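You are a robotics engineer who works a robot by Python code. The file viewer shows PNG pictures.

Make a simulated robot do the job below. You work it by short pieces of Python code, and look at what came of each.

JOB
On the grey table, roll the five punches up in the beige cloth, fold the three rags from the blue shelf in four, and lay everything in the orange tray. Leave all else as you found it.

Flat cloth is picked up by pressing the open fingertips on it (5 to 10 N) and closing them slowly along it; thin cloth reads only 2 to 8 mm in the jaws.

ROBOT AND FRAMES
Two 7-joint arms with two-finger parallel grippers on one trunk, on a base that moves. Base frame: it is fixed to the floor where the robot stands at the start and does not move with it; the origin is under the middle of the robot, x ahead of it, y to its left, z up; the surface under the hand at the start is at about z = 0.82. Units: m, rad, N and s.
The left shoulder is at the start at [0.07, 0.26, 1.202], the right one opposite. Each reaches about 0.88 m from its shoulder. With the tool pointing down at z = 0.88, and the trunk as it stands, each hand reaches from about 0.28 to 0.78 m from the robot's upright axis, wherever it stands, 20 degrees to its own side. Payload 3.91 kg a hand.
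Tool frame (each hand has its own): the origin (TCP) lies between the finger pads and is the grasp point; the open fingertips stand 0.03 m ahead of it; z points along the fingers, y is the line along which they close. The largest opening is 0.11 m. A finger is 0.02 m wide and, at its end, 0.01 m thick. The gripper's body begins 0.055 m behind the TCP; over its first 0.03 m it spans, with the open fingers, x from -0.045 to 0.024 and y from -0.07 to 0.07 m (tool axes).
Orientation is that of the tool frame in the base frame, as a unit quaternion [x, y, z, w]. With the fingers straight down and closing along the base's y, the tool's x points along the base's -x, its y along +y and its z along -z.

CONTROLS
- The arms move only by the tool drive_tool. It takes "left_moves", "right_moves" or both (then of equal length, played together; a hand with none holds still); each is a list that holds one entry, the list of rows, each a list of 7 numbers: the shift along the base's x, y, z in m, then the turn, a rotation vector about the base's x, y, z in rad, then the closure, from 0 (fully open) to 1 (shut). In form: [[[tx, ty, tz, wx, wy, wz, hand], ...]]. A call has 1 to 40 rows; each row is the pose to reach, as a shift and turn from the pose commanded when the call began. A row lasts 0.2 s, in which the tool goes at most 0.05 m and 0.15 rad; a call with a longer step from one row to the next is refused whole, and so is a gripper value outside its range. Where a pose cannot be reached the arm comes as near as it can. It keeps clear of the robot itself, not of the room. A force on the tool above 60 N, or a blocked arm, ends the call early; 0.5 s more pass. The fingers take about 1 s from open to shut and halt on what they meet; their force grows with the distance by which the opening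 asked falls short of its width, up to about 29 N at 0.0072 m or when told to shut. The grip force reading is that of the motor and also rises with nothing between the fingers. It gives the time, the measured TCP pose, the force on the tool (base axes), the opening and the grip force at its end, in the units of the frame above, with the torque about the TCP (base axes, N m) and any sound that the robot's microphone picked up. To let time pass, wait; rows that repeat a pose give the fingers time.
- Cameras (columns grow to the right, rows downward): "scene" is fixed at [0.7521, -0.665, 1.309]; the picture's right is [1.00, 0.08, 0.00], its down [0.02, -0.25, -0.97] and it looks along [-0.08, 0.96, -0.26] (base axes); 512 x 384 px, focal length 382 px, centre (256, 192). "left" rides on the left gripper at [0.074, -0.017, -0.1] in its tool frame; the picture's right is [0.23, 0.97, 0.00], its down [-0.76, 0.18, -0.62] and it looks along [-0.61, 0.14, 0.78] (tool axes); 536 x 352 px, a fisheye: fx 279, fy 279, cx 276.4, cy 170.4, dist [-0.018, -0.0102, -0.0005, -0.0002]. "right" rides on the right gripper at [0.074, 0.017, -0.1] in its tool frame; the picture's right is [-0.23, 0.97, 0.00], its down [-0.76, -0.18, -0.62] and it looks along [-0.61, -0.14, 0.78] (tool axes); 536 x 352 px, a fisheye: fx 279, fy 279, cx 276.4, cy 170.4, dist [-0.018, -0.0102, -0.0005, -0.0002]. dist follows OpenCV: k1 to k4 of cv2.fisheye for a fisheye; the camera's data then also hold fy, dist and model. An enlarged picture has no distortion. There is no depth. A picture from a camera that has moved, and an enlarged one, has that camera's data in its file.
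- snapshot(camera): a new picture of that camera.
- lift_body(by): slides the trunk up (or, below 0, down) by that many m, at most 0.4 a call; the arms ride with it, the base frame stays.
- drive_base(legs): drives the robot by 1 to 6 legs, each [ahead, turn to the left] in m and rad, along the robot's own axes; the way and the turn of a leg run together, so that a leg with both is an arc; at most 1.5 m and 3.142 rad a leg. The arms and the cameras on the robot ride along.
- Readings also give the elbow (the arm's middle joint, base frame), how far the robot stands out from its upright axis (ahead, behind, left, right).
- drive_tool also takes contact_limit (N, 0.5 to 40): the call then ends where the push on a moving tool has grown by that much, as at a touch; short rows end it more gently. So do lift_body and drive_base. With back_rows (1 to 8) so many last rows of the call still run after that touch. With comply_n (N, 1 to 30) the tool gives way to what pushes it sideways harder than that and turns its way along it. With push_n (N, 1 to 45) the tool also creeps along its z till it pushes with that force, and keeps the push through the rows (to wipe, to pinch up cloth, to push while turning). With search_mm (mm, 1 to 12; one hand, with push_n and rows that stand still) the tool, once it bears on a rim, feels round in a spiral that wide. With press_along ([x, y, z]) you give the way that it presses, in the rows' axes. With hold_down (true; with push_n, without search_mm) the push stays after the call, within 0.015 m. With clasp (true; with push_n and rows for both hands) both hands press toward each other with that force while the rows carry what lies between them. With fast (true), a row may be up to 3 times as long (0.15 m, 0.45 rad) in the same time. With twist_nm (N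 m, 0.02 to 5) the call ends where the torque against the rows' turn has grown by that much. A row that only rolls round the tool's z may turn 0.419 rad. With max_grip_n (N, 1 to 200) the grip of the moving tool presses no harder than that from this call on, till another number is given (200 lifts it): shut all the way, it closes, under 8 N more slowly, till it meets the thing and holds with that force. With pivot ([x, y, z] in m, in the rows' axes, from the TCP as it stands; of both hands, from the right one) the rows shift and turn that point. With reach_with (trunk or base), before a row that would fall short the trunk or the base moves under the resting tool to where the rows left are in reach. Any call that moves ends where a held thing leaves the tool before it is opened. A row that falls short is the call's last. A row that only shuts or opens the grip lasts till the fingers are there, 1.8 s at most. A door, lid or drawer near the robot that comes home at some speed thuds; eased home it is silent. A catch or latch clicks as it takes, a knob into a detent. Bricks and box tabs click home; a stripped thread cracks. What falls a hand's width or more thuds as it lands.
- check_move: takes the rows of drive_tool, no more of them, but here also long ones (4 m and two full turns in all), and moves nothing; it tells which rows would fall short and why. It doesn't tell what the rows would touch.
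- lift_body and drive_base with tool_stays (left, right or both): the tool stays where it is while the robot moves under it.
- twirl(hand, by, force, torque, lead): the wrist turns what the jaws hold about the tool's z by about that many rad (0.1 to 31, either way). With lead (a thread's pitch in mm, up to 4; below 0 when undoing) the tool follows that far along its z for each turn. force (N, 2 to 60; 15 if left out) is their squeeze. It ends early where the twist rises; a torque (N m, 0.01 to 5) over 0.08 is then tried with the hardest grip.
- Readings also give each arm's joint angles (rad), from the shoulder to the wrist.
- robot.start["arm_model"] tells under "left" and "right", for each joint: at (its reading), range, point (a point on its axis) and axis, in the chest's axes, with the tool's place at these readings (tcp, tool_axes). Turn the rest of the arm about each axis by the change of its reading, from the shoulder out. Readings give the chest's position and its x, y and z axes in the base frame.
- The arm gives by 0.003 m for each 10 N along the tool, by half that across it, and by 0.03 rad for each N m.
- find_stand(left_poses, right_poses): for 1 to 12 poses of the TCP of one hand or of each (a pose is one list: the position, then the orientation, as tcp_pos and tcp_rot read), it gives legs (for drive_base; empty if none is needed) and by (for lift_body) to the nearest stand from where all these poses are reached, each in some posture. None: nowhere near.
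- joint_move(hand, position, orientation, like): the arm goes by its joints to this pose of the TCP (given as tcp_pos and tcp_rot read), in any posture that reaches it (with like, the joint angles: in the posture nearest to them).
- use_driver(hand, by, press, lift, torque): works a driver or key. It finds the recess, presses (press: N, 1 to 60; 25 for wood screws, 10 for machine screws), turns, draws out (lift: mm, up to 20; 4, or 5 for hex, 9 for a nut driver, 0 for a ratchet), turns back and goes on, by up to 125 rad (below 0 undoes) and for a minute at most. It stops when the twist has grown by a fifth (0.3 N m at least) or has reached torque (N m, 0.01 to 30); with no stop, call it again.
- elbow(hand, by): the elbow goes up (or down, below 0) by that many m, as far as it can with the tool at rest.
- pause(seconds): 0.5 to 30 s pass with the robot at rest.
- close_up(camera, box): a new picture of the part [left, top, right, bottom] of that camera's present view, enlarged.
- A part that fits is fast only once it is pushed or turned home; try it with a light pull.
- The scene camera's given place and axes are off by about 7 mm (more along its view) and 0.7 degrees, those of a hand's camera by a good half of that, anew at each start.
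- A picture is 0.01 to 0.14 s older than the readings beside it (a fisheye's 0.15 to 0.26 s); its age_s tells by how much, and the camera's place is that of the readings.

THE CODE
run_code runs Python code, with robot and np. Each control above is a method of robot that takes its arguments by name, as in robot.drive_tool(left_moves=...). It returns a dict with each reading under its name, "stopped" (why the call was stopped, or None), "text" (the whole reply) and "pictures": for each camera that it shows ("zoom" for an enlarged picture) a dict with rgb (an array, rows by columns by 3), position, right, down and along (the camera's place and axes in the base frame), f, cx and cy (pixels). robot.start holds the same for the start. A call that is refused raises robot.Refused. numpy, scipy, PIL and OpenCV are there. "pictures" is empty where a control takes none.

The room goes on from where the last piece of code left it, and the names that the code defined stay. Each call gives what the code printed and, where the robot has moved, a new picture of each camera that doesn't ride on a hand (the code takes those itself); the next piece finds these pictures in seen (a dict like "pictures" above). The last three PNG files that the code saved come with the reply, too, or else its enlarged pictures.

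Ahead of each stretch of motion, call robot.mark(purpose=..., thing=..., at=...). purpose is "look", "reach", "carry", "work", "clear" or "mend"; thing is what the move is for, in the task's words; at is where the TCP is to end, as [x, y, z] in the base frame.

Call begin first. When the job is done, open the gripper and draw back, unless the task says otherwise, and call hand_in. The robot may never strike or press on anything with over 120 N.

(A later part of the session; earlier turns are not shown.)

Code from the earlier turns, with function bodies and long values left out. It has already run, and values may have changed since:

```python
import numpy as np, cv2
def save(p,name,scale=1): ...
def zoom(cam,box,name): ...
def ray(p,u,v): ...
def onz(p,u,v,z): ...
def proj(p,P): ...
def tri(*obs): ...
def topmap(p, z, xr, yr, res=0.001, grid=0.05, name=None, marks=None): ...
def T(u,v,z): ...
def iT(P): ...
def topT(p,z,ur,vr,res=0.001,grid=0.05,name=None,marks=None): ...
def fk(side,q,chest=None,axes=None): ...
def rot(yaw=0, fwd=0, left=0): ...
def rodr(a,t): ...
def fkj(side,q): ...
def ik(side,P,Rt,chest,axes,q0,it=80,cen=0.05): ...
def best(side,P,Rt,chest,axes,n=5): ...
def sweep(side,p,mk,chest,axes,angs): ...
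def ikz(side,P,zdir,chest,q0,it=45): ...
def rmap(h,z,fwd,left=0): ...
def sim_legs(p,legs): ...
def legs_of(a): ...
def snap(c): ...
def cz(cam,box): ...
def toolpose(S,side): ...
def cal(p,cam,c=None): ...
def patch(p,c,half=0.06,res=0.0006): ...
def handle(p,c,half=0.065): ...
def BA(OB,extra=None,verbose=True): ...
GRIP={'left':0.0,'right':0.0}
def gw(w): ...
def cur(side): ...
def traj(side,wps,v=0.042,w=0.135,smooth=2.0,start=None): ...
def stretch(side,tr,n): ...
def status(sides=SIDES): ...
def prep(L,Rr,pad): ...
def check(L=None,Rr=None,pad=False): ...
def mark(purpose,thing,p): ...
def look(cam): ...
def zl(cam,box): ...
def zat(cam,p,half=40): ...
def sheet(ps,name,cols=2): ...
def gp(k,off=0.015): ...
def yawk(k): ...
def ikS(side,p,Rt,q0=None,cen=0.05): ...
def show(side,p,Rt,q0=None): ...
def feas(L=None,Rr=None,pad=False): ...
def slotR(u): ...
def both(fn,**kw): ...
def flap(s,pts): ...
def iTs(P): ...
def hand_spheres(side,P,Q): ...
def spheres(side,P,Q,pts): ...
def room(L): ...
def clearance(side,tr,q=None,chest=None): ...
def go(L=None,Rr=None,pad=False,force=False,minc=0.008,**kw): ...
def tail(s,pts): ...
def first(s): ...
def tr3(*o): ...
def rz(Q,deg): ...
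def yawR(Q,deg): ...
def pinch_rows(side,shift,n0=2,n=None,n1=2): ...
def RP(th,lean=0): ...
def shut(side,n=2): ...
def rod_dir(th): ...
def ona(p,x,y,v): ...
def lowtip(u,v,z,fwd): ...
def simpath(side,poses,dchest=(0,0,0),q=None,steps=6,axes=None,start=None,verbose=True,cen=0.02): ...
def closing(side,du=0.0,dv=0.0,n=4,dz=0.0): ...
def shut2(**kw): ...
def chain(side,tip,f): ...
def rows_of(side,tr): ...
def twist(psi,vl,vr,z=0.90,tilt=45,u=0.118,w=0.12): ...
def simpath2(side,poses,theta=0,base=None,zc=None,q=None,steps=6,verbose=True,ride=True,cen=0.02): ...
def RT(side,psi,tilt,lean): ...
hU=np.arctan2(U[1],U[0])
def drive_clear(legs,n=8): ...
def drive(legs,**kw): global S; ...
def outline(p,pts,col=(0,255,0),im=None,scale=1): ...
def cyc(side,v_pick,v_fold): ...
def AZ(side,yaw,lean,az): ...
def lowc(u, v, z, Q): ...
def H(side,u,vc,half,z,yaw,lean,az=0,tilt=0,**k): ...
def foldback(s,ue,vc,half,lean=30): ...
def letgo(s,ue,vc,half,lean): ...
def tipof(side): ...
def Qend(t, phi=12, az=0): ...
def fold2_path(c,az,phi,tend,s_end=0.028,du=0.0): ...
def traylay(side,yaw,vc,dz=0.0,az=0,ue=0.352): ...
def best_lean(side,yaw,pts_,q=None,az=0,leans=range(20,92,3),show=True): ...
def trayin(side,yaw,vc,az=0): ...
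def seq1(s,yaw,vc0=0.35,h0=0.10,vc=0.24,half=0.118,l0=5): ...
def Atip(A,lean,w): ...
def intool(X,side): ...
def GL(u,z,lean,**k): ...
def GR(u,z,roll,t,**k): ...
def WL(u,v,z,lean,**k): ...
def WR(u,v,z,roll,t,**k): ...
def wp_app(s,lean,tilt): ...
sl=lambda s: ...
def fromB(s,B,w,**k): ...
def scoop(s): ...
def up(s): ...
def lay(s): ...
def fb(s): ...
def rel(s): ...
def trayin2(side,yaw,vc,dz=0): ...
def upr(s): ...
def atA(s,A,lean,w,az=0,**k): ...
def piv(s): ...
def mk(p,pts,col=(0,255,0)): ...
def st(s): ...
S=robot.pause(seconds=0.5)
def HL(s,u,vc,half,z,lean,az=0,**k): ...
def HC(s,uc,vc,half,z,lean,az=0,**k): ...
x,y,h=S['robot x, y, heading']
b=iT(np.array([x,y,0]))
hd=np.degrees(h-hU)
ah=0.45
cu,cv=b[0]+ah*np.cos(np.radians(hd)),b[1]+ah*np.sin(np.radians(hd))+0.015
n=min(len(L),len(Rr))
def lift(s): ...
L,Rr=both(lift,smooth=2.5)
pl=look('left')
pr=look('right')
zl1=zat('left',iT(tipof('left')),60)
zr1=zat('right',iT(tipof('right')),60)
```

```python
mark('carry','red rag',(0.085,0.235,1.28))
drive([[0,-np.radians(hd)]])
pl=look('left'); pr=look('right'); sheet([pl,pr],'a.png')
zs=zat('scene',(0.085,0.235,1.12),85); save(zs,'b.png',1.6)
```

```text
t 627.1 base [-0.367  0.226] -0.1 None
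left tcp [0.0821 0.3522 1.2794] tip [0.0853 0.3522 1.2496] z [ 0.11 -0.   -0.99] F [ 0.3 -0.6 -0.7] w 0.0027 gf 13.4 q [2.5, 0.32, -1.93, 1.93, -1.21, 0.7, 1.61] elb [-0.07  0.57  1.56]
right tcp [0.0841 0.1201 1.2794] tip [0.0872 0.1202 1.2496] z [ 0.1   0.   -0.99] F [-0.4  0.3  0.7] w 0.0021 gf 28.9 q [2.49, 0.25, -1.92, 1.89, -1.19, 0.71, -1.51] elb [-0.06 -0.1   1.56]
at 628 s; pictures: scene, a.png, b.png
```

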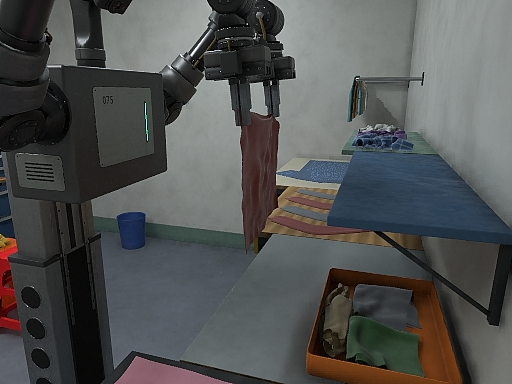

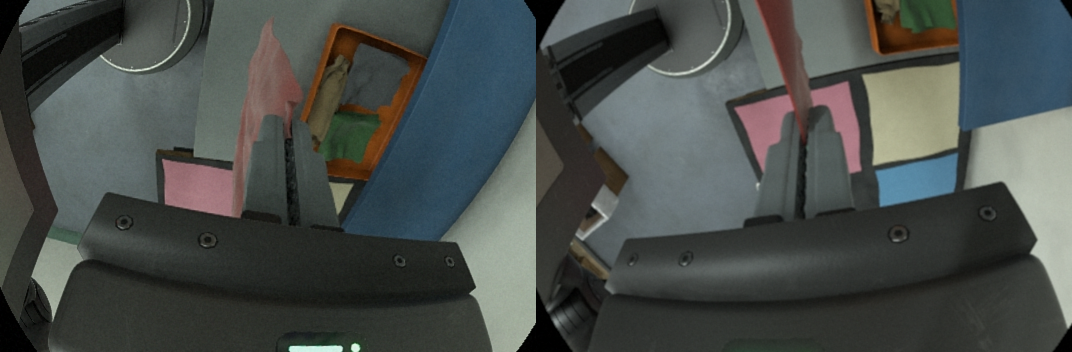

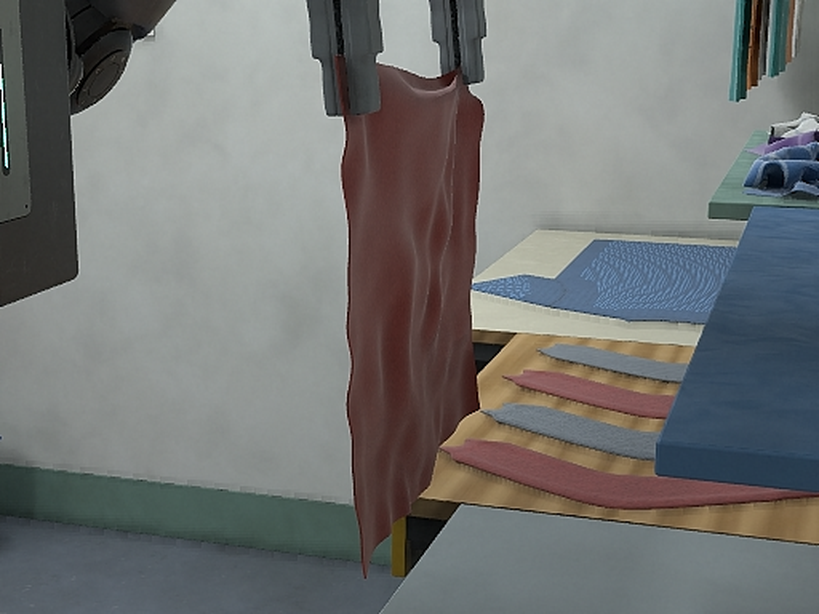

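```python
k=1.6
for v in (0.09,0.10,0.11): print('Rbot',ona(zs,365/k,578/k,v),'Rtop',ona(zs,338/k,56/k,v))
for v in (0.36,0.375,0.39): print('Lbot',ona(zs,479/k,410/k,v),'Lbulge',ona(zs,484/k,103/k,v))
z1=zl('left',[215,0,345,130]); z2=zl('right',[200,0,330,130]); sheet([z1,z2],'a.png')
```

```text
Rbot [0.1038 0.09   1.0069] Rtop [0.0883 0.09   1.2759]
Rbot [0.1005 0.1    1.0022] Rtop [0.0848 0.1    1.2754]
Rbot [0.0972 0.11   0.9975] Rtop [0.0813 0.11   1.2749]
Lbot [0.0992 0.36   1.0208] Lbulge [0.0966 0.36   1.2349]
Lbot [0.0956 0.375  1.0161] Lbulge [0.093  0.375  1.2337]
Lbot [0.0921 0.39   1.0114] Lbulge [0.0894 0.39   1.2325]
at 628 s; pictures: a.png
```

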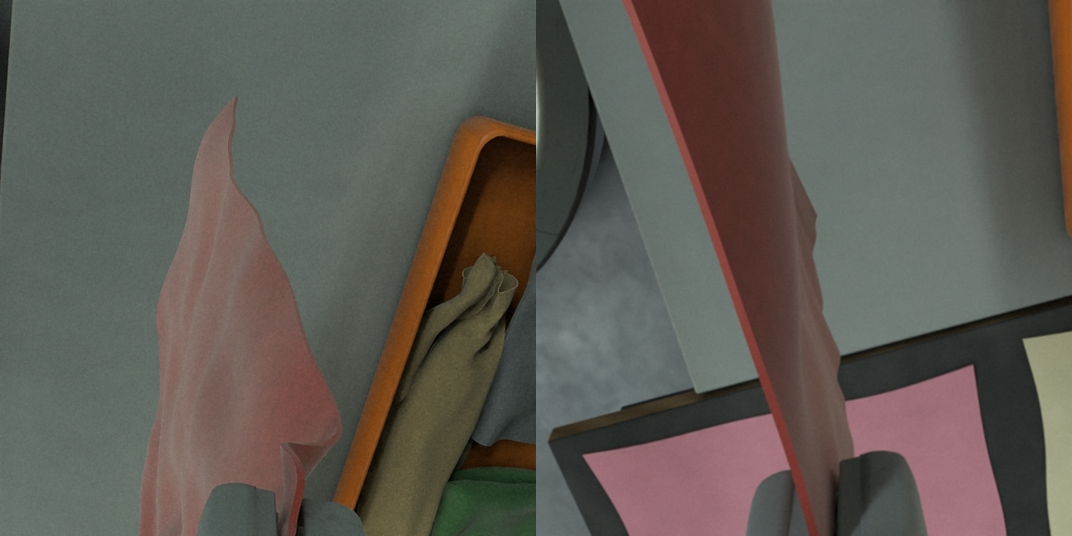

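```python
print(tr3((zs,479/k,410/k),(z1,235,97)))
vc=0.24; hf=0.117
def hang(s): return [HC(s,0.02,vc,hf,1.18,-1,n=5),HC(s,-0.015,vc,hf,1.095,-7,n=6)]
L,Rr=both(hang,smooth=3.5)
print(len(L),feas(L,Rr,True))
def drape(s): return hang(s)+[HC(s,-0.015,vc,hf,1.035,-7,n=4),HC(s,0.075,vc,hf,1.022,4,n=5),HC(s,0.15,vc,hf,0.978,14,n=5),HC(s,0.205,vc,hf,0.932,24,n=4)]
L2,R2=both(drape,smooth=2)
print(len(L2),feas(L2,R2,True))
for s,t in (('left',L2),('right',R2)):
    c=clearance(s,t); print(s,min(c,key=lambda a:a[0]))
```

```text
(array([0.093 , 0.3834, 1.0134]), array([0.6, 0.6]))
15 (True, 'every row is in reach')
31 (True, 'every row is in reach')
left (0.049623807511276465, 'body', 'blue shelf')
right (0.049623807511276465, 'body', 'blue shelf')
at 628 s; pictures: scene
```

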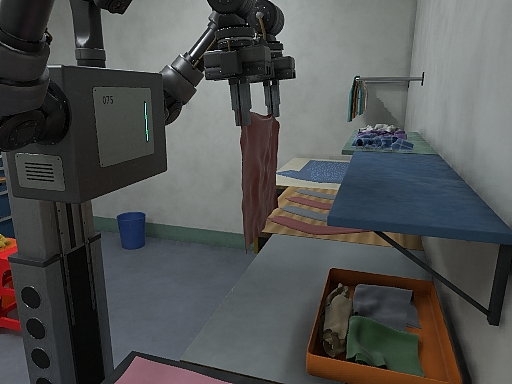

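```python
mark('carry','red rag',(-0.012,vc,1.125))
go(L,Rr,pad=True)
pl=look('left'); pr=look('right'); sheet([pl,pr],'a.png')
zs=zat('scene',(0.0,0.235,0.95),85); save(zs,'b.png',1.6)
```

```text
>> ["left joints allow a turn about the tool's z of: [4.887, -0.873]", "right joints allow a turn about the tool's z of: [4.014, -1.745]"]
t 631.2 15 rows
left tcp [-0.0113  0.3582  1.1241] tip [-0.0151  0.3583  1.0943] z [-0.13  0.   -0.99] F [ 0.5 -0.3 -0.4] w 0.0027 gf 13.8 q [2.19, 0.35, -1.9, 2.32, -1.05, 0.47, 1.97] elb [0.01 0.59 1.47]
right tcp [-0.0111  0.1241  1.1251] tip [-0.0148  0.124   1.0953] z [-0.12 -0.   -0.99] F [-0.3  0.5  0.6] w 0.0021 gf 29.1 q [2.18, 0.26, -1.88, 2.27, -1.02, 0.48, -1.12] elb [ 0.01 -0.11  1.48]
at 632 s; pictures: scene, a.png, b.png
```

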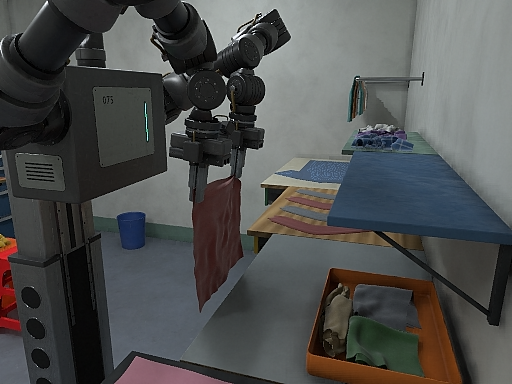

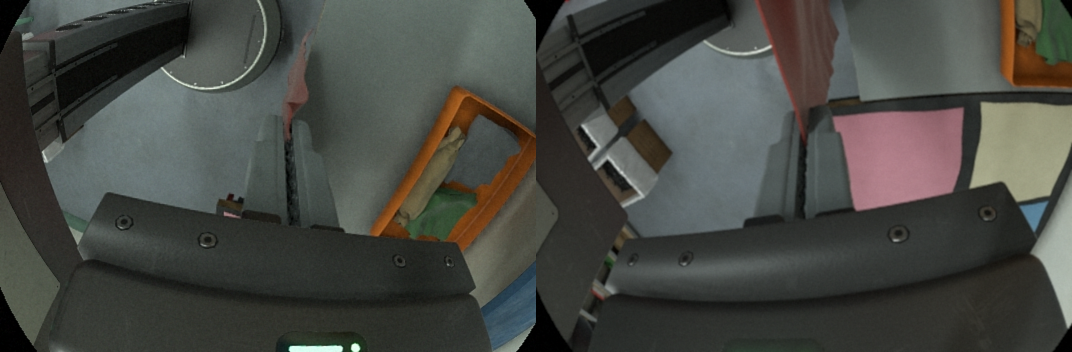

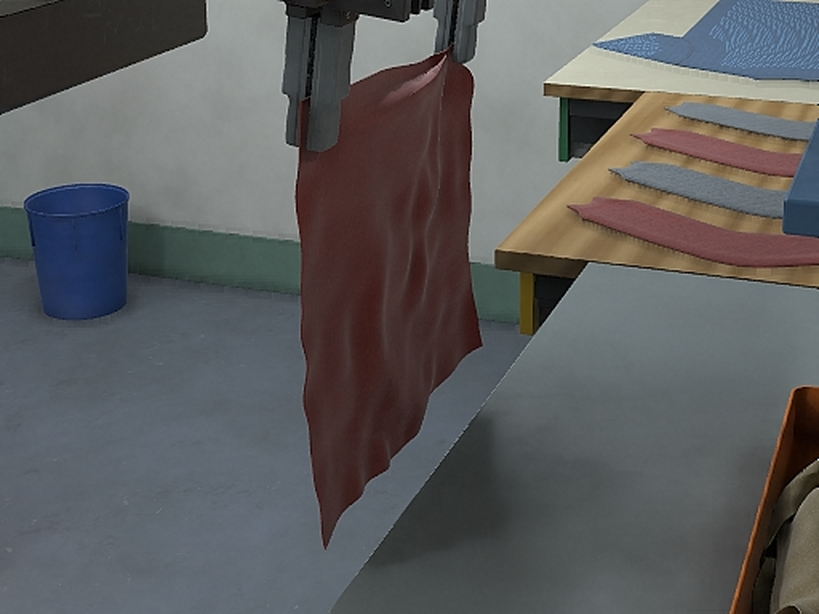

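```python
print('Rbot',ona(zs,325/k,548/k,0.105),'Lbot',ona(zs,482/k,346/k,0.387),'mid',[ona(zs,418/k,432/k,v) for v in (0.24,0.27,0.3)])
print('edge',[np.round(iT(onz(zs,x/k,y/k,0.82)),3) for x,y in ((340,602),(430,478),(540,330))])
z1=zl('left',[255,0,365,110]); z2=zl('right',[225,0,355,130]); sheet([z1,z2],'a.png')
```

```text
Rbot [-0.0045  0.105   0.8502] Lbot [-0.0027  0.387   0.8582] mid [array([0.0015, 0.24  , 0.8589]), array([-0.0104,  0.27  ,  0.8419]), array([-0.0222,  0.3   ,  0.8249])]
edge [array([0.007, 0.099, 0.82 ]), array([0.006, 0.25 , 0.82 ]), array([0.007, 0.514, 0.82 ])]
at 632 s; pictures: a.png
```

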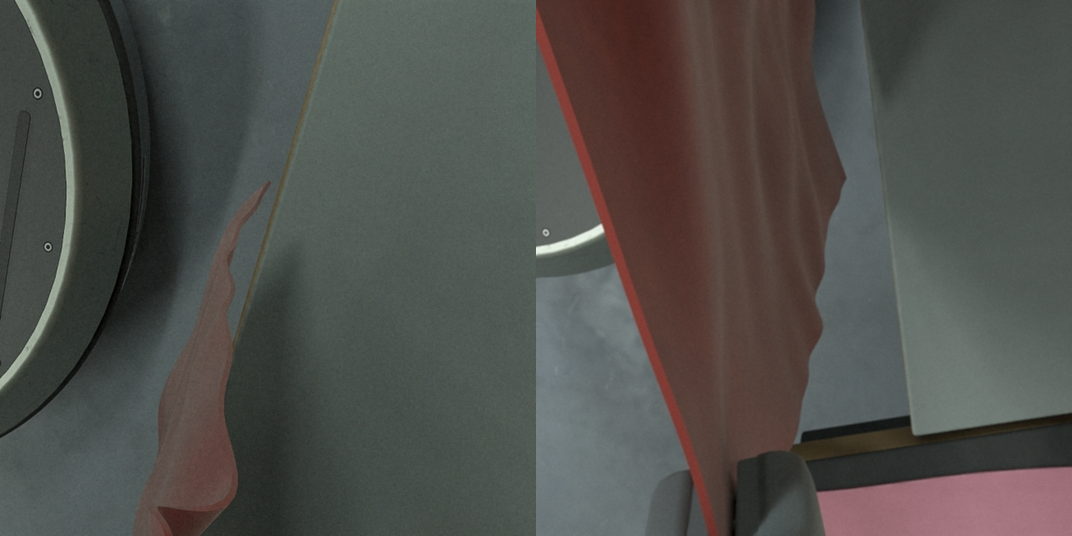

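```python
def drape(s): return [HC(s,-0.019,vc,hf,1.035,-8,n=4),HC(s,0.075,vc,hf,1.022,4,n=5),HC(s,0.15,vc,hf,0.978,14,n=5),HC(s,0.2,vc,hf,0.932,24,n=4)]
L,Rr=both(drape,smooth=2)
print(len(L),feas(L,Rr,True))
mark('work','red rag, first fold',(0.188,vc,0.96))
go(L,Rr,pad=True)
pl=look('left'); pr=look('right'); sheet([pl,pr],'a.png')
zs=zat('scene',(0.12,0.235,0.85),70); save(zs,'b.png',1.6)
ps=look('scene')
sheet([topT(zs,0.822,(-0.03,0.25),(0.05,0.45),res=0.00075),topT(pl,0.822,(-0.03,0.25),(0.05,0.45),res=0.00075),topT(pr,0.822,(-0.03,0.25),(0.05,0.45),res=0.00075)],'c.png')
```

```text
20 (True, 'every row is in reach')
  >> ["left joints allow a turn about the tool's z of: [4.712, -1.396]", "right joints allow a turn about the tool's z of: [4.538, -1.571]"]
t 636.2 20 rows
left tcp [0.1874 0.357  0.9595] tip [0.1996 0.357  0.9321] z [ 0.41  0.   -0.91] F [ 0.1 -0.1 -0.2] w 0.0029 gf 14.1 q [1.81, 0.23, -2.2, 1.88, -0.97, -0.36, 1.59] elb [0.07 0.55 1.34]
right tcp [0.188  0.1231 0.9592] tip [0.2    0.1232 0.9317] z [ 0.4   0.   -0.92] F [-0.5  0.5  0.7] w 0.0021 gf 29.3 q [1.82, 0.14, -2.21, 1.84, -0.96, -0.32, -1.49] elb [ 0.07 -0.06  1.35]
at 636 s; pictures: scene, a.png, b.png, c.png
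```

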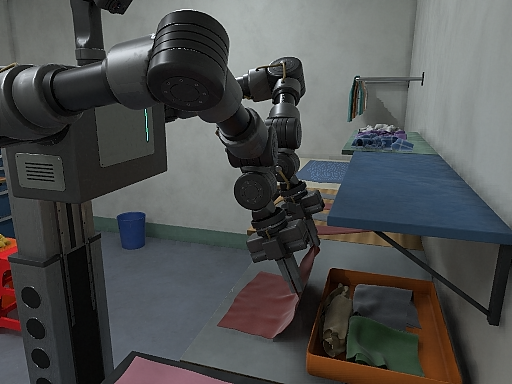

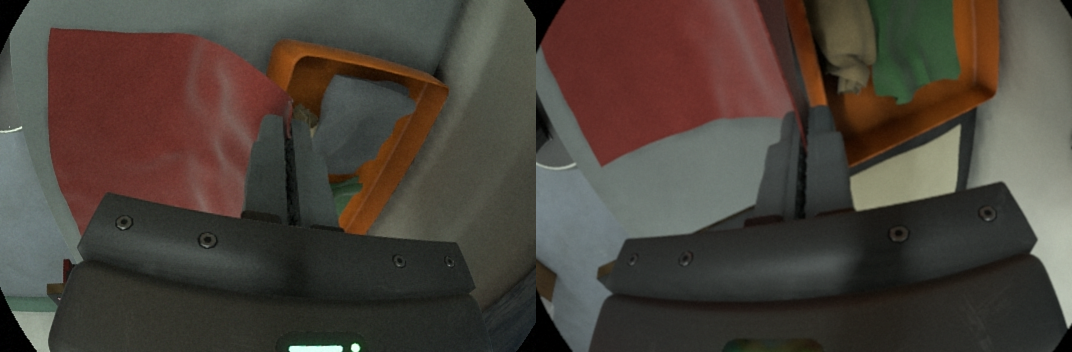

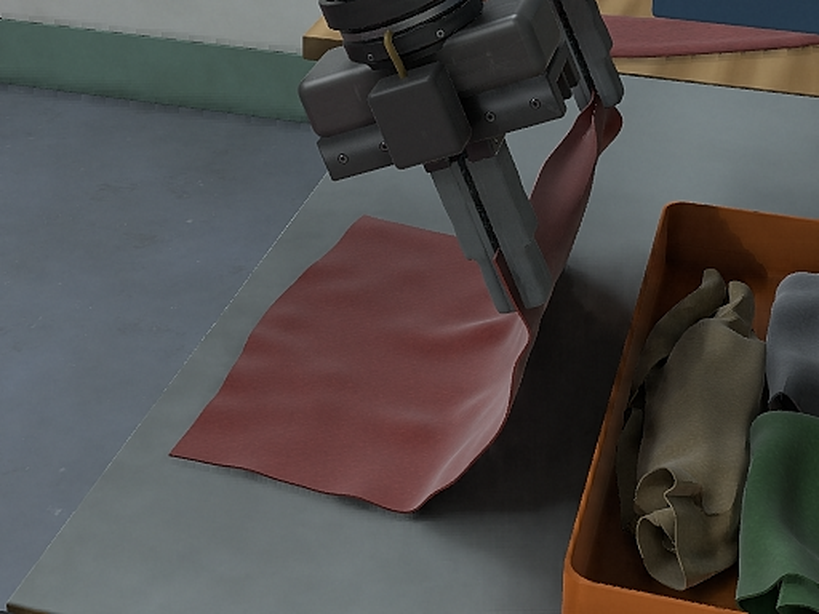

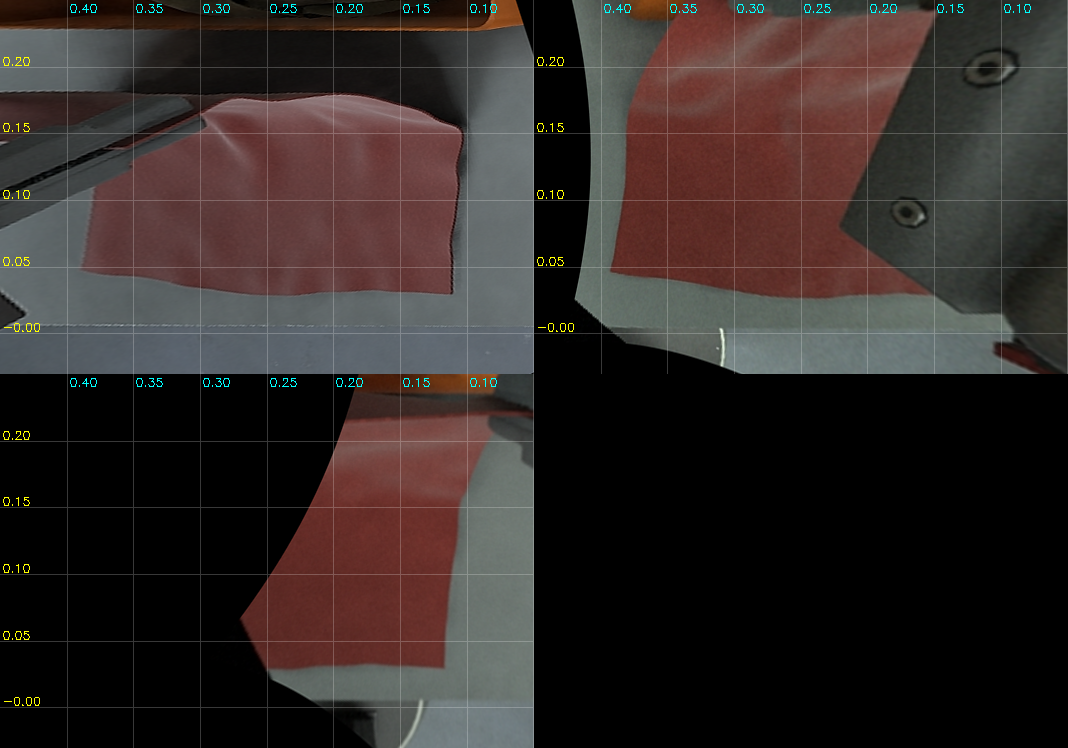

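```python
PF={'right':[(0.172,0.125,0.921,26),(0.122,0.129,0.893,29),(0.078,0.132,0.857,32),(0.054,0.133,0.836,33)],
    'left':[(0.183,0.359,0.918,26),(0.14,0.363,0.889,29),(0.101,0.366,0.855,32),(0.077,0.367,0.836,33)]}
def fb(s): return [dict(tip=p[:3],R=rot(-90 if s=='left' else 270,p[3]),n=n) for p,n in zip(PF[s],(2,3.5,3.5,3))]
L,Rr=both(fb,smooth=2)
print(len(L),len(Rr),feas(L,Rr,True))
mark('work','red rag, first fold',(0.05,0.25,0.861))
go(L,Rr,pad=True)
pl=look('left'); pr=look('right'); sheet([pl,pr],'a.png')
zs=zat('scene',(0.10,0.235,0.83),60); save(zs,'b.png',1.6)
sheet([topT(zs,0.824,(-0.03,0.25),(0.05,0.45),res=0.00075),topT(pl,0.824,(-0.03,0.25),(0.05,0.45),res=0.00075),topT(pr,0.824,(-0.03,0.25),(0.05,0.45),res=0.00075)],'c.png')
```

```text
14 14 (True, 'every row is in reach')
  >> ["left joints allow a turn about the tool's z of: [5.236, -0.698]", "right joints allow a turn about the tool's z of: [3.491, -2.443]"]
t 639.5 14 rows
left tcp [0.0604 0.367  0.862 ] tip [0.0767 0.3669 0.8368] z [ 0.54 -0.   -0.84] F [ 0.1 -0.8 -0.2] w 0.0029 gf 13.8 q [1.51, 0.06, -2.34, 2.17, -1.3, -0.96, 2.22] elb [0.08 0.49 1.23]
right tcp [0.0365 0.1332 0.8618] tip [0.0531 0.1331 0.8368] z [ 0.55 -0.   -0.83] F [-0.3  1.1  0.9] w 0.0021 gf 28.8 q [1.54, -0.24, -2.43, 2.15, -1.35, -0.86, -0.58] elb [0.07 0.07 1.24]
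at 640 s; pictures: scene, a.png, b.png, c.png
```

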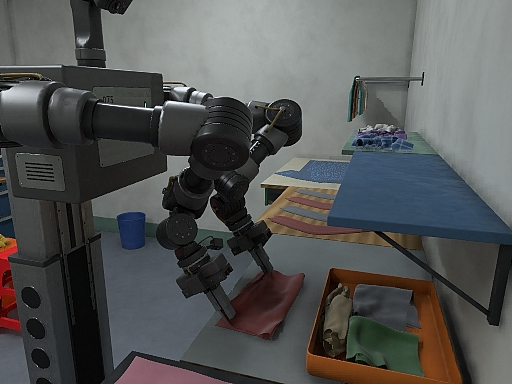

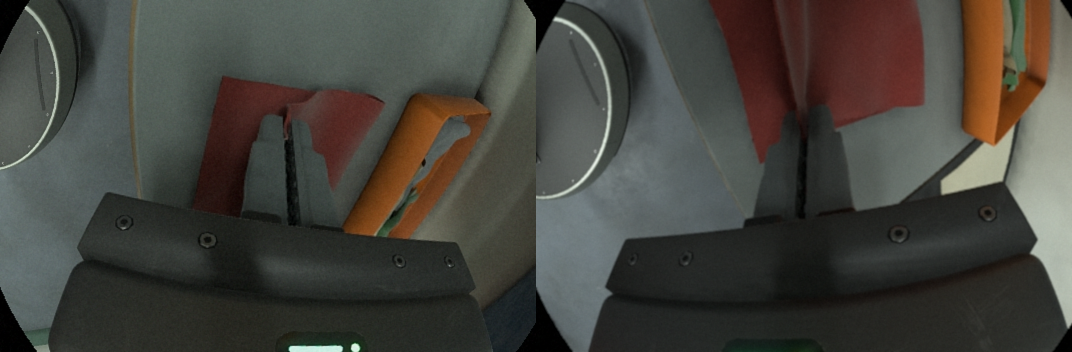

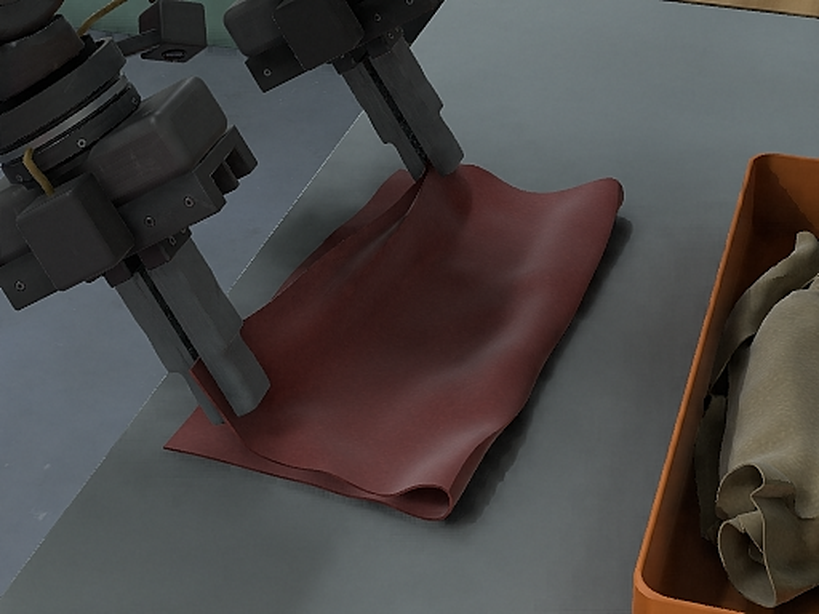

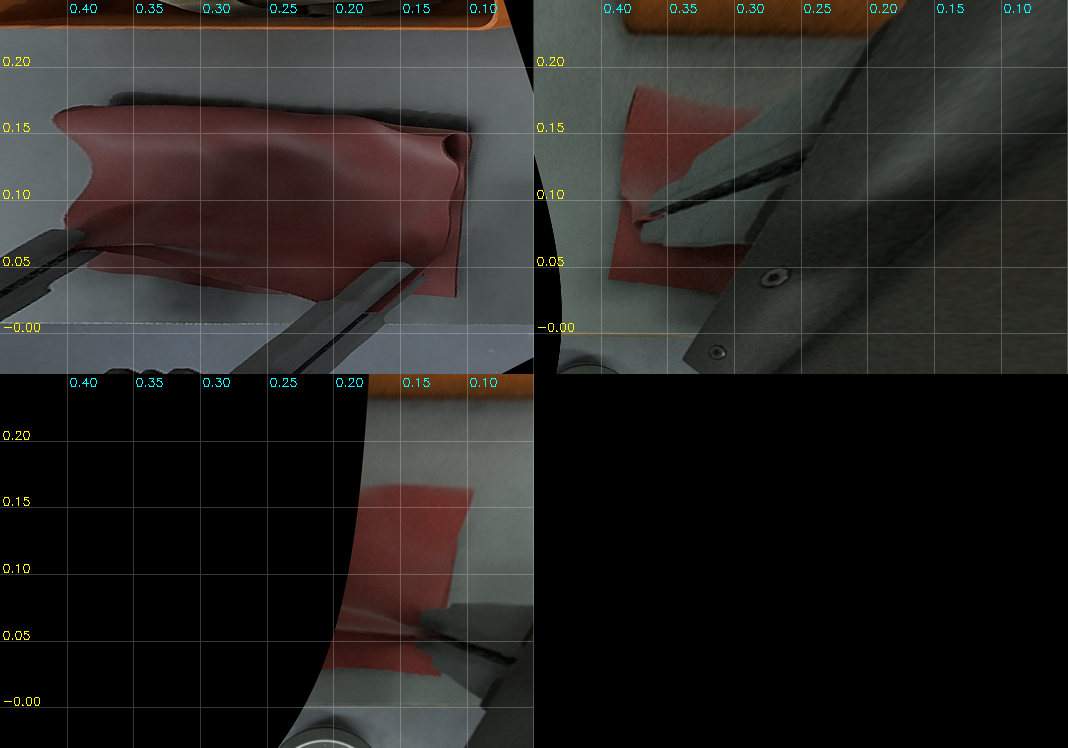

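```python
QL=rot(-90,33); QR=rot(270,33)
L=traj('left',[dict(tip=(0.070,0.369,0.836),R=QL,n=2)],smooth=1)
L+=[(L[-1][0],L[-1][1],gw(0.016))]*3
Rr=[(*cur('right'),1.0)]*(len(L)-3)+[(*cur('right'),gw(0.016))]*3
mark('clear','red rag, first fold',(0.054,0.25,0.861))
go(L,Rr,pad=True)
L=traj('left',[dict(tip=(0.046,0.369,0.856),R=rot(-90,35),n=3),dict(tip=(0.03,0.36,0.895),R=rot(-100,28),n=2),dict(tip=(0.06,0.30,0.93),R=rot(-140,12),g=gw(0.05)),dict(tip=(0.10,0.252,0.915),R=rot(-180,0),g=gw(0.078))],smooth=2)
Rr=traj('right',[dict(tip=(0.029,0.133,0.856),R=rot(270,35),n=3),dict(tip=(0.005,0.11,0.90),R=rot(268,33),n=2),dict(tip=(-0.06,-0.04,0.99),R=rot(255,20))],smooth=2)
print(len(L),len(Rr),feas(L,Rr,True))
for s,t in (('left',L),('right',Rr)):
    c=clearance(s,t); print(s,min(c,key=lambda a:a[0]))
```

```text
>> ["left joints allow a turn about the tool's z of: [5.236, -0.698]", "right joints allow a turn about the tool's z of: [3.491, -2.443]"]
t 641.1 6 rows
left tcp [0.0541 0.369  0.8604] tip [0.0706 0.369  0.8353] z [ 0.55  0.   -0.84] F [ 0.5  0.1 -0.2] w 0.016 gf 0.1 q [1.5, 0.04, -2.36, 2.18, -1.35, -0.98, 2.32] elb [0.08 0.48 1.22]
right tcp [0.037  0.1332 0.8613] tip [0.0536 0.1331 0.8363] z [ 0.55 -0.   -0.83] F [-0.4  0.3  1. ] w 0.016 gf 0.0 q [1.54, -0.24, -2.43, 2.15, -1.35, -0.86, -0.59] elb [0.07 0.07 1.24]
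18 12 (False, 'right hand would fall short: row 6, 7, 8, 9, 10, 11, 12, 13, 14, 15, 16, 17, 18 (row 6: joint 2, 5 at its end (1 is at the shoulder); short by 0.01 m and 0.0 rad; the last pose is in reach with the trunk moved by -0.35 m; with reach_with the robot looks for a place from which the rows are in reach)')
left (0.059703096618185895, 'body', 'table')
right (0.06984633084131124, 'body', 'table')
at 641 s; pictures: scene
```

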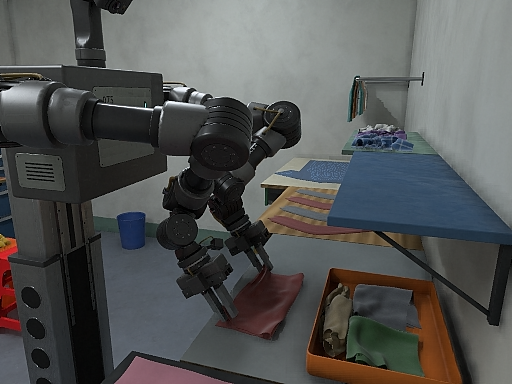

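```python
for cand in ([(0.031,0.131,0.858,270,31),(0.02,0.10,0.905,270,20),(0.02,-0.04,1.0,255,5)],
             [(0.031,0.131,0.858,270,31),(0.025,0.10,0.905,270,18),(0.03,-0.03,1.0,270,5)],
             [(0.033,0.131,0.86,270,30),(0.035,0.10,0.91,270,18),(0.05,-0.03,1.0,270,8)]):
    Rr=traj('right',[dict(tip=c[:3],R=rot(c[3],c[4]),n=n) for c,n in zip(cand,(3,2,0))],smooth=2)
    ok,txt=feas(L,Rr,True); print(len(Rr),ok,txt[:200])
    if ok: break
if ok:
    mark('reach','red rag, middle of the strip',(0.10,0.252,0.945))
    go(L,Rr,pad=True)
    pl=look('left'); pr=look('right'); sheet([pl,pr],'a.png')
    zs=zat('scene',(0.10,0.245,0.83),60); save(zs,'b.png',1.6)
    sheet([topT(zs,0.824,(-0.03,0.25),(0.05,0.45),res=0.00075),topT(pl,0.824,(-0.03,0.25),(0.05,0.45),res=0.00075)],'c.png')
```

```text
12 True every row is in reach
  >> ["left joints allow a turn about the tool's z of: [3.316, -2.967]", "right joints allow a turn about the tool's z of: [4.189, -1.745]"]
t 645.2 18 rows
left tcp [0.0997 0.252  0.9455] tip [0.0997 0.252  0.9155] z [ 0.  0. -1.] F [ 0.4 -0.1 -0.5] w 0.0779 gf 0.0 q [1.78, -0.01, -2.11, 1.74, -1.0, 0.12, 0.16] elb [0.08 0.45 1.33]
right tcp [ 0.0176 -0.0402  1.0296] tip [ 0.0202 -0.0402  0.9997] z [ 0.09  0.   -1.  ] F [-0.3  0.4  0.5] w 0.016 gf 0.0 q [2.06, 0.67, -2.17, 2.46, -1.11, -0.06, -1.2] elb [-0.01 -0.25  1.4 ]
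at 645 s; pictures: scene, a.png, b.png, c.png
```

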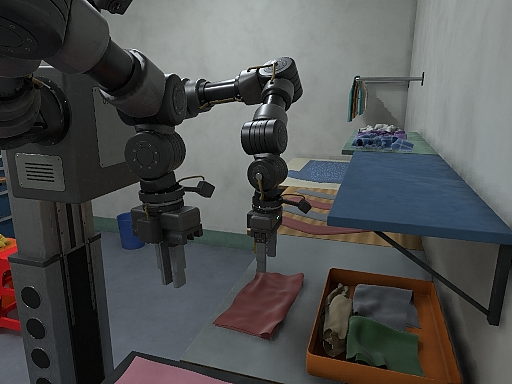

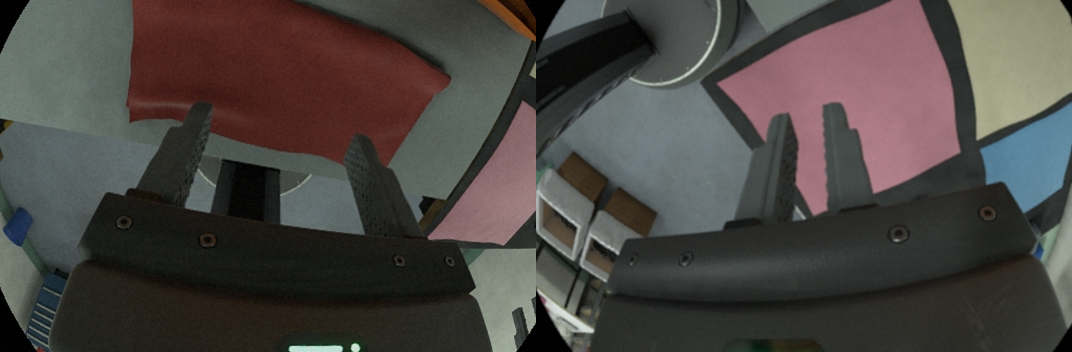

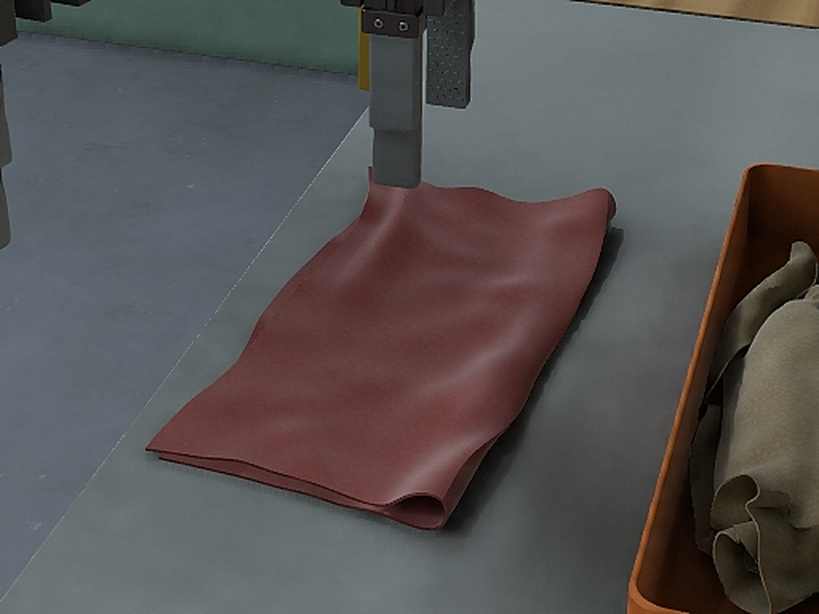

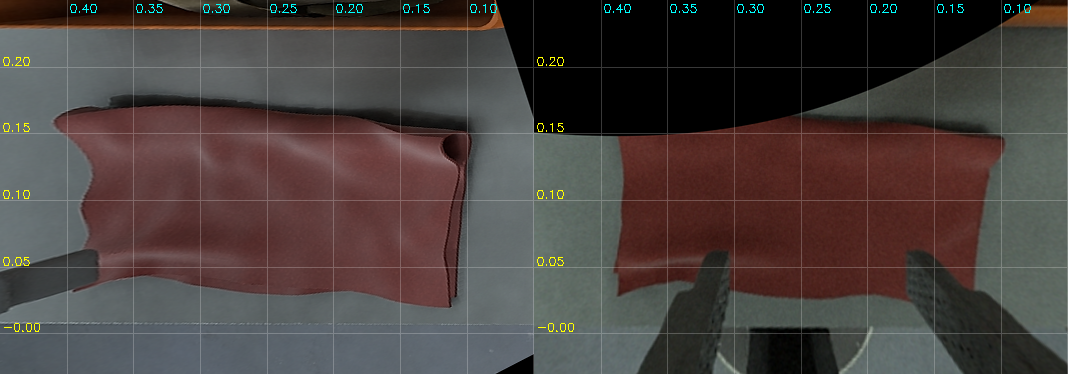

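```python
for nm,(x,y) in dict(Lnear_top=(130,122),Lnear_low=(127,106),Rnear=(388,166),Rspine=(451,79)).items():
    print(nm,np.round(iT(onz(pl,x,y,0.825)),3))
z1=zl('left',[100,0,280,180]); z2=zl('left',[290,10,470,190]); sheet([z1,z2],'a.png')
```

```text
Lnear_top [0.029 0.386 0.825]
Lnear_low [0.047 0.388 0.825]
Rnear [0.035 0.12  0.825]
Rspine [0.146 0.098 0.825]
at 645 s; pictures: a.png
```

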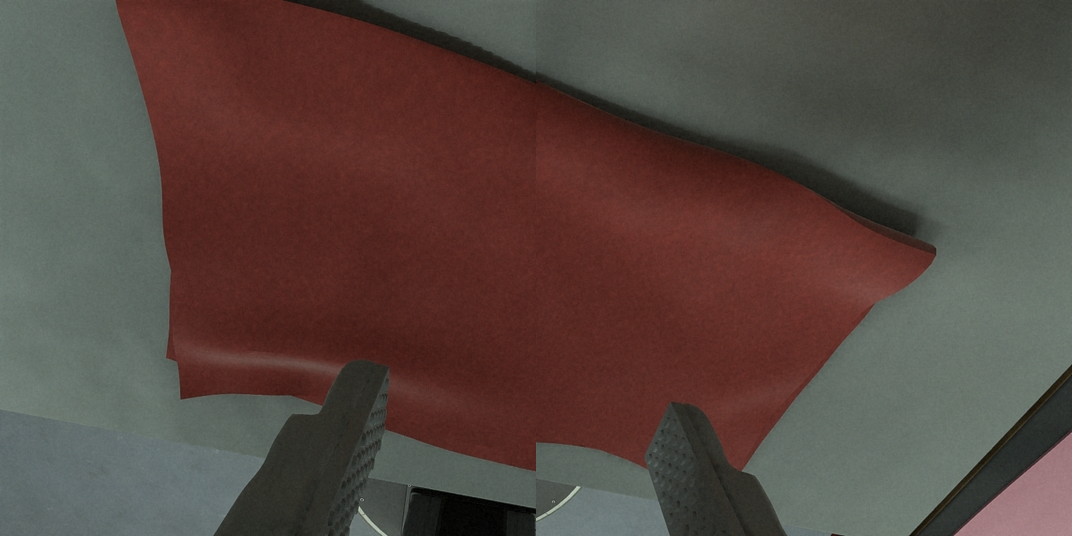

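```python
Qp=rot(-177,0)
L=traj('left',[dict(tip=(0.094,0.249,0.84),R=Qp,v=0.03),dict(tip=(0.094,0.249,0.8245),R=Qp,v=0.008)],smooth=1.5)
mark('reach','red rag, middle of the strip',(0.094,0.249,0.854))
go(L)
P,Q=cur('left'); g0=GRIP['left']; g1=gw(0.034); n=11
rows=[(P,Q,g0)]*3+[(P,Q,g0+(g1-g0)*k/n) for k in range(1,n+1)]
mark('work','red rag, second fold',(0.094,0.249,0.851))
go(rows,push_n=6)
pl=look('left'); zl1=zat('left',(0.094,0.249,0.83),90)
zs=zat('scene',(0.10,0.245,0.84),50); save(zs,'b.png',1.6); sheet([pl,zl1],'a.png')
```

```text
>> ["left joints allow a turn about the tool's z of: [3.316, -2.967]"]
t 646.7 6 rows
left tcp [0.0942 0.2494 0.8542] tip [0.094  0.2492 0.8242] z [-0.01 -0.01 -1.  ] F [ 0.3 -0.1 -0.1] w 0.0779 gf 0.0 q [1.59, -0.05, -2.21, 1.61, -0.93, 0.0, 0.13] elb [0.08 0.44 1.26]
  >> ["left joints allow a turn about the tool's z of: [3.316, -2.967]"]
t 652.0 14 rows
left tcp [0.0943 0.2487 0.8516] tip [0.0944 0.2487 0.8216] z [ 0.  0. -1.] F [0.2 0.2 7.2] w 0.0328 gf 1.0 q [1.58, -0.06, -2.21, 1.6, -0.93, -0.0, 0.13] elb [0.08 0.44 1.26]
at 652 s; pictures: scene, b.png, a.png
```

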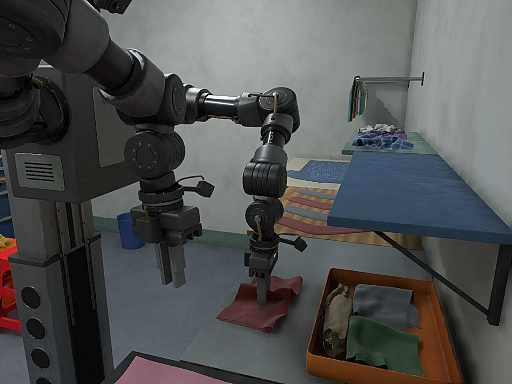

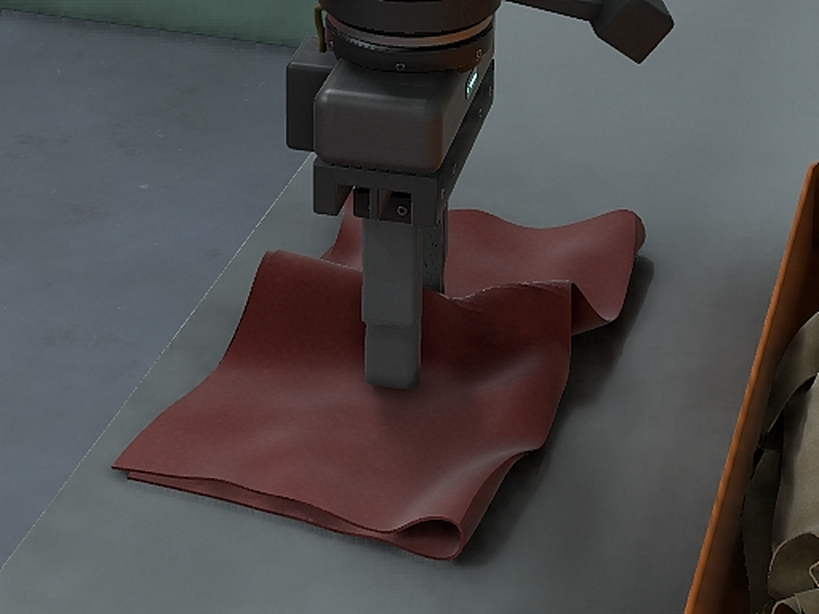

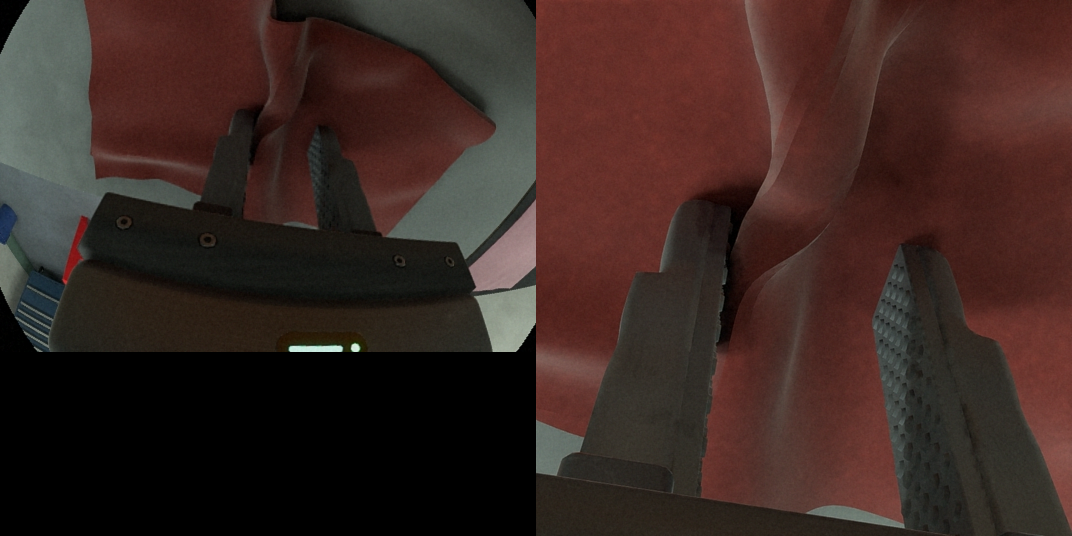

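```python
P,Q=cur('left')
go([(P,Q,1.0)],push_n=5)
pl=look('left'); zl1=zat('left',(0.094,0.249,0.83),90)
zs=zat('scene',(0.10,0.245,0.84),50); save(zs,'b.png',1.6); sheet([pl,zl1],'a.png')
```

```text
>> ["left joints allow a turn about the tool's z of: [3.316, -2.967]"]
t 657.1 1 rows
left tcp [0.0944 0.2483 0.8518] tip [0.0944 0.2482 0.8218] z [ 0. -0. -1.] F [ 0.4 -0.9  5. ] w 0.0042 gf 6.6 q [1.58, -0.06, -2.21, 1.6, -0.93, -0.0, 0.13] elb [0.08 0.44 1.26]
at 657 s; pictures: scene, b.png, a.png
```

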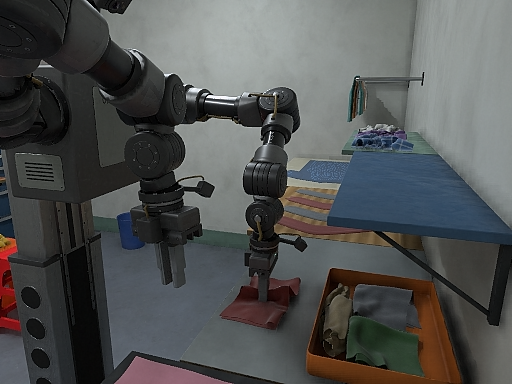

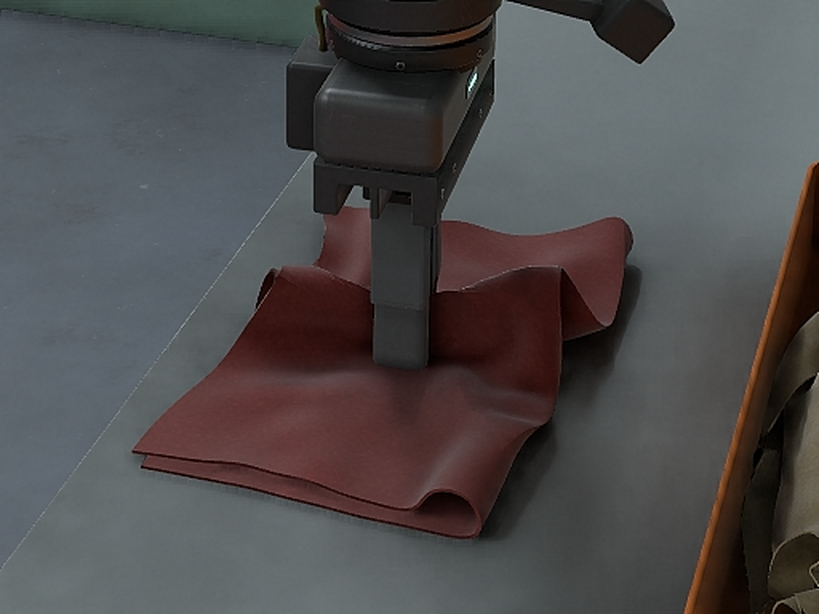

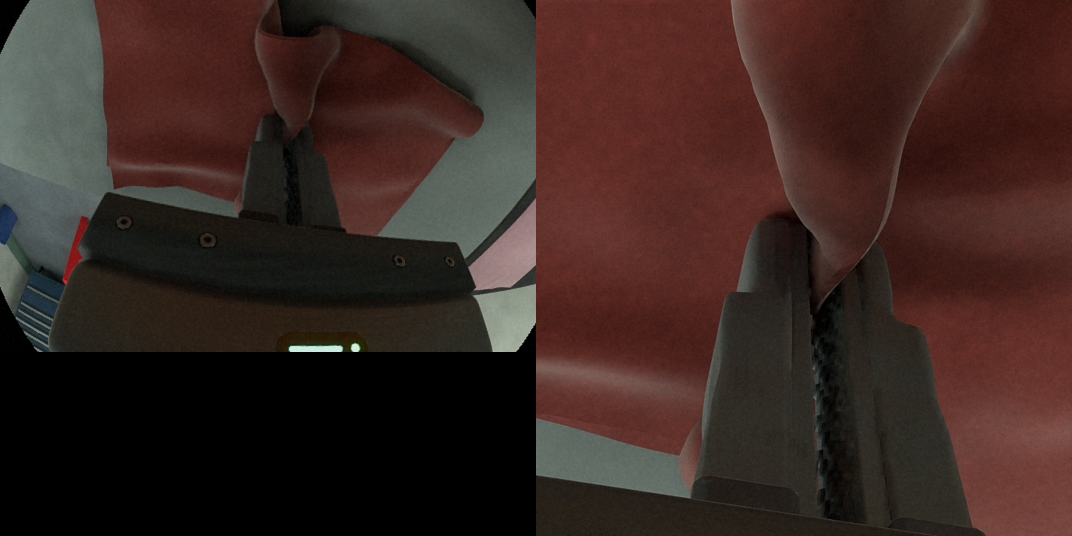

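```python
P,Q=cur('left')
go([(P,Q,1.0)]*2,max_grip_n=200)
print(S['text'])
```

```text
>> ["left joints allow a turn about the tool's z of: [3.316, -2.967]"]
t 657.6 2 rows
left tcp [0.0944 0.2483 0.8518] tip [0.0944 0.2482 0.8218] z [ 0. -0. -1.] F [ 0.3 -0.8  4.9] w 0.0042 gf 6.2 q [1.58, -0.06, -2.21, 1.6, -0.93, -0.0, 0.13] elb [0.08 0.44 1.26]
t: 657.6
left_tcp_pos: [0.6956, 0.1735, 0.8518]
left_tcp_rot: [0.997, -0.079, 0.0, 0.001]
left_ft_force: [0.1, -0.8, 4.9]
left_mean force: [0.11, -0.95, 5.01]
left_moment: [-0.03, 0.04, 0.01]
left_gripper_width: 0.0042
left_grip_force: 6.2
left_joint angles: [1.585, -0.058, -2.206, 1.599, -0.934, -0.002, 0.127]
left_elbow: [0.72, 0.362, 1.257]
right_tcp_pos: [0.5604, -0.0931, 1.0298]
right_tcp_rot: [0.852, 0.522, 0.033, 0.028]
right_ft_force: [-0.5, 0.4, 0.4]
right_mean force: [-0.42, 0.31, 0.38]
right_moment: [-0.04, -0.07, 0.0]
right_gripper_width: 0.016
right_grip_force: 0.0
right_joint angles: [2.054, 0.667, -2.173, 2.457, -1.11, -0.059, -1.196]
right_elbow: [0.489, -0.292, 1.4]
left joints allow a turn about the tool's z of: [3.316, -2.967]
trunk travel left (down, up): [-0.78, 0.16]
robot x, y, heading: [0.2396, 0.2466, -0.21]
stands out: [0.56, 0.28, 0.32, 0.55]
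chest position: [0.2383, 0.2444, 1.2701]
chest axes: [[0.9787, -0.2051, 0.0003], [0.2051, 0.9787, 0.0003], [-0.0003, -0.0002, 1.0]]
at 658 s; pictures: scene
```

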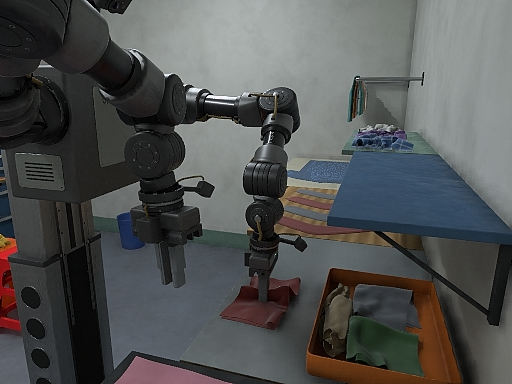

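```python
P,Q=cur('left')
mark('mend','red rag, weak grip',(0.094,0.248,0.852))
go([(P+np.array([0,0,0.0007]),Q,gw(0.013))]*2)
P,Q=cur('left')
go([(P,Q,1.0)])
pl=look('left'); zl1=zat('left',(0.094,0.249,0.83),90)
zs=zat('scene',(0.10,0.245,0.84),50); save(zs,'b.png',1.6); sheet([pl,zl1],'a.png')
```

```text
>> ["left joints allow a turn about the tool's z of: [3.316, -2.967]"]
t 658.8 2 rows
left tcp [0.0947 0.2485 0.8517] tip [0.0947 0.2484 0.8217] z [ 0. -0. -1.] F [ 0.8 -1.   4.2] w 0.013 gf 0.1 q [1.58, -0.06, -2.2, 1.6, -0.93, -0.0, 0.13] elb [0.08 0.44 1.26]
  >> ["left joints allow a turn about the tool's z of: [3.316, -2.967]"]
t 664.0 1 rows
left tcp [0.0945 0.2489 0.8517] tip [0.0945 0.2489 0.8217] z [ 0. -0. -1.] F [ 0.4 -0.6  4.4] w 0.0046 gf 6.9 q [1.58, -0.06, -2.2, 1.6, -0.93, -0.0, 0.13] elb [0.08 0.44 1.26]
at 664 s; pictures: scene, b.png, a.png
```

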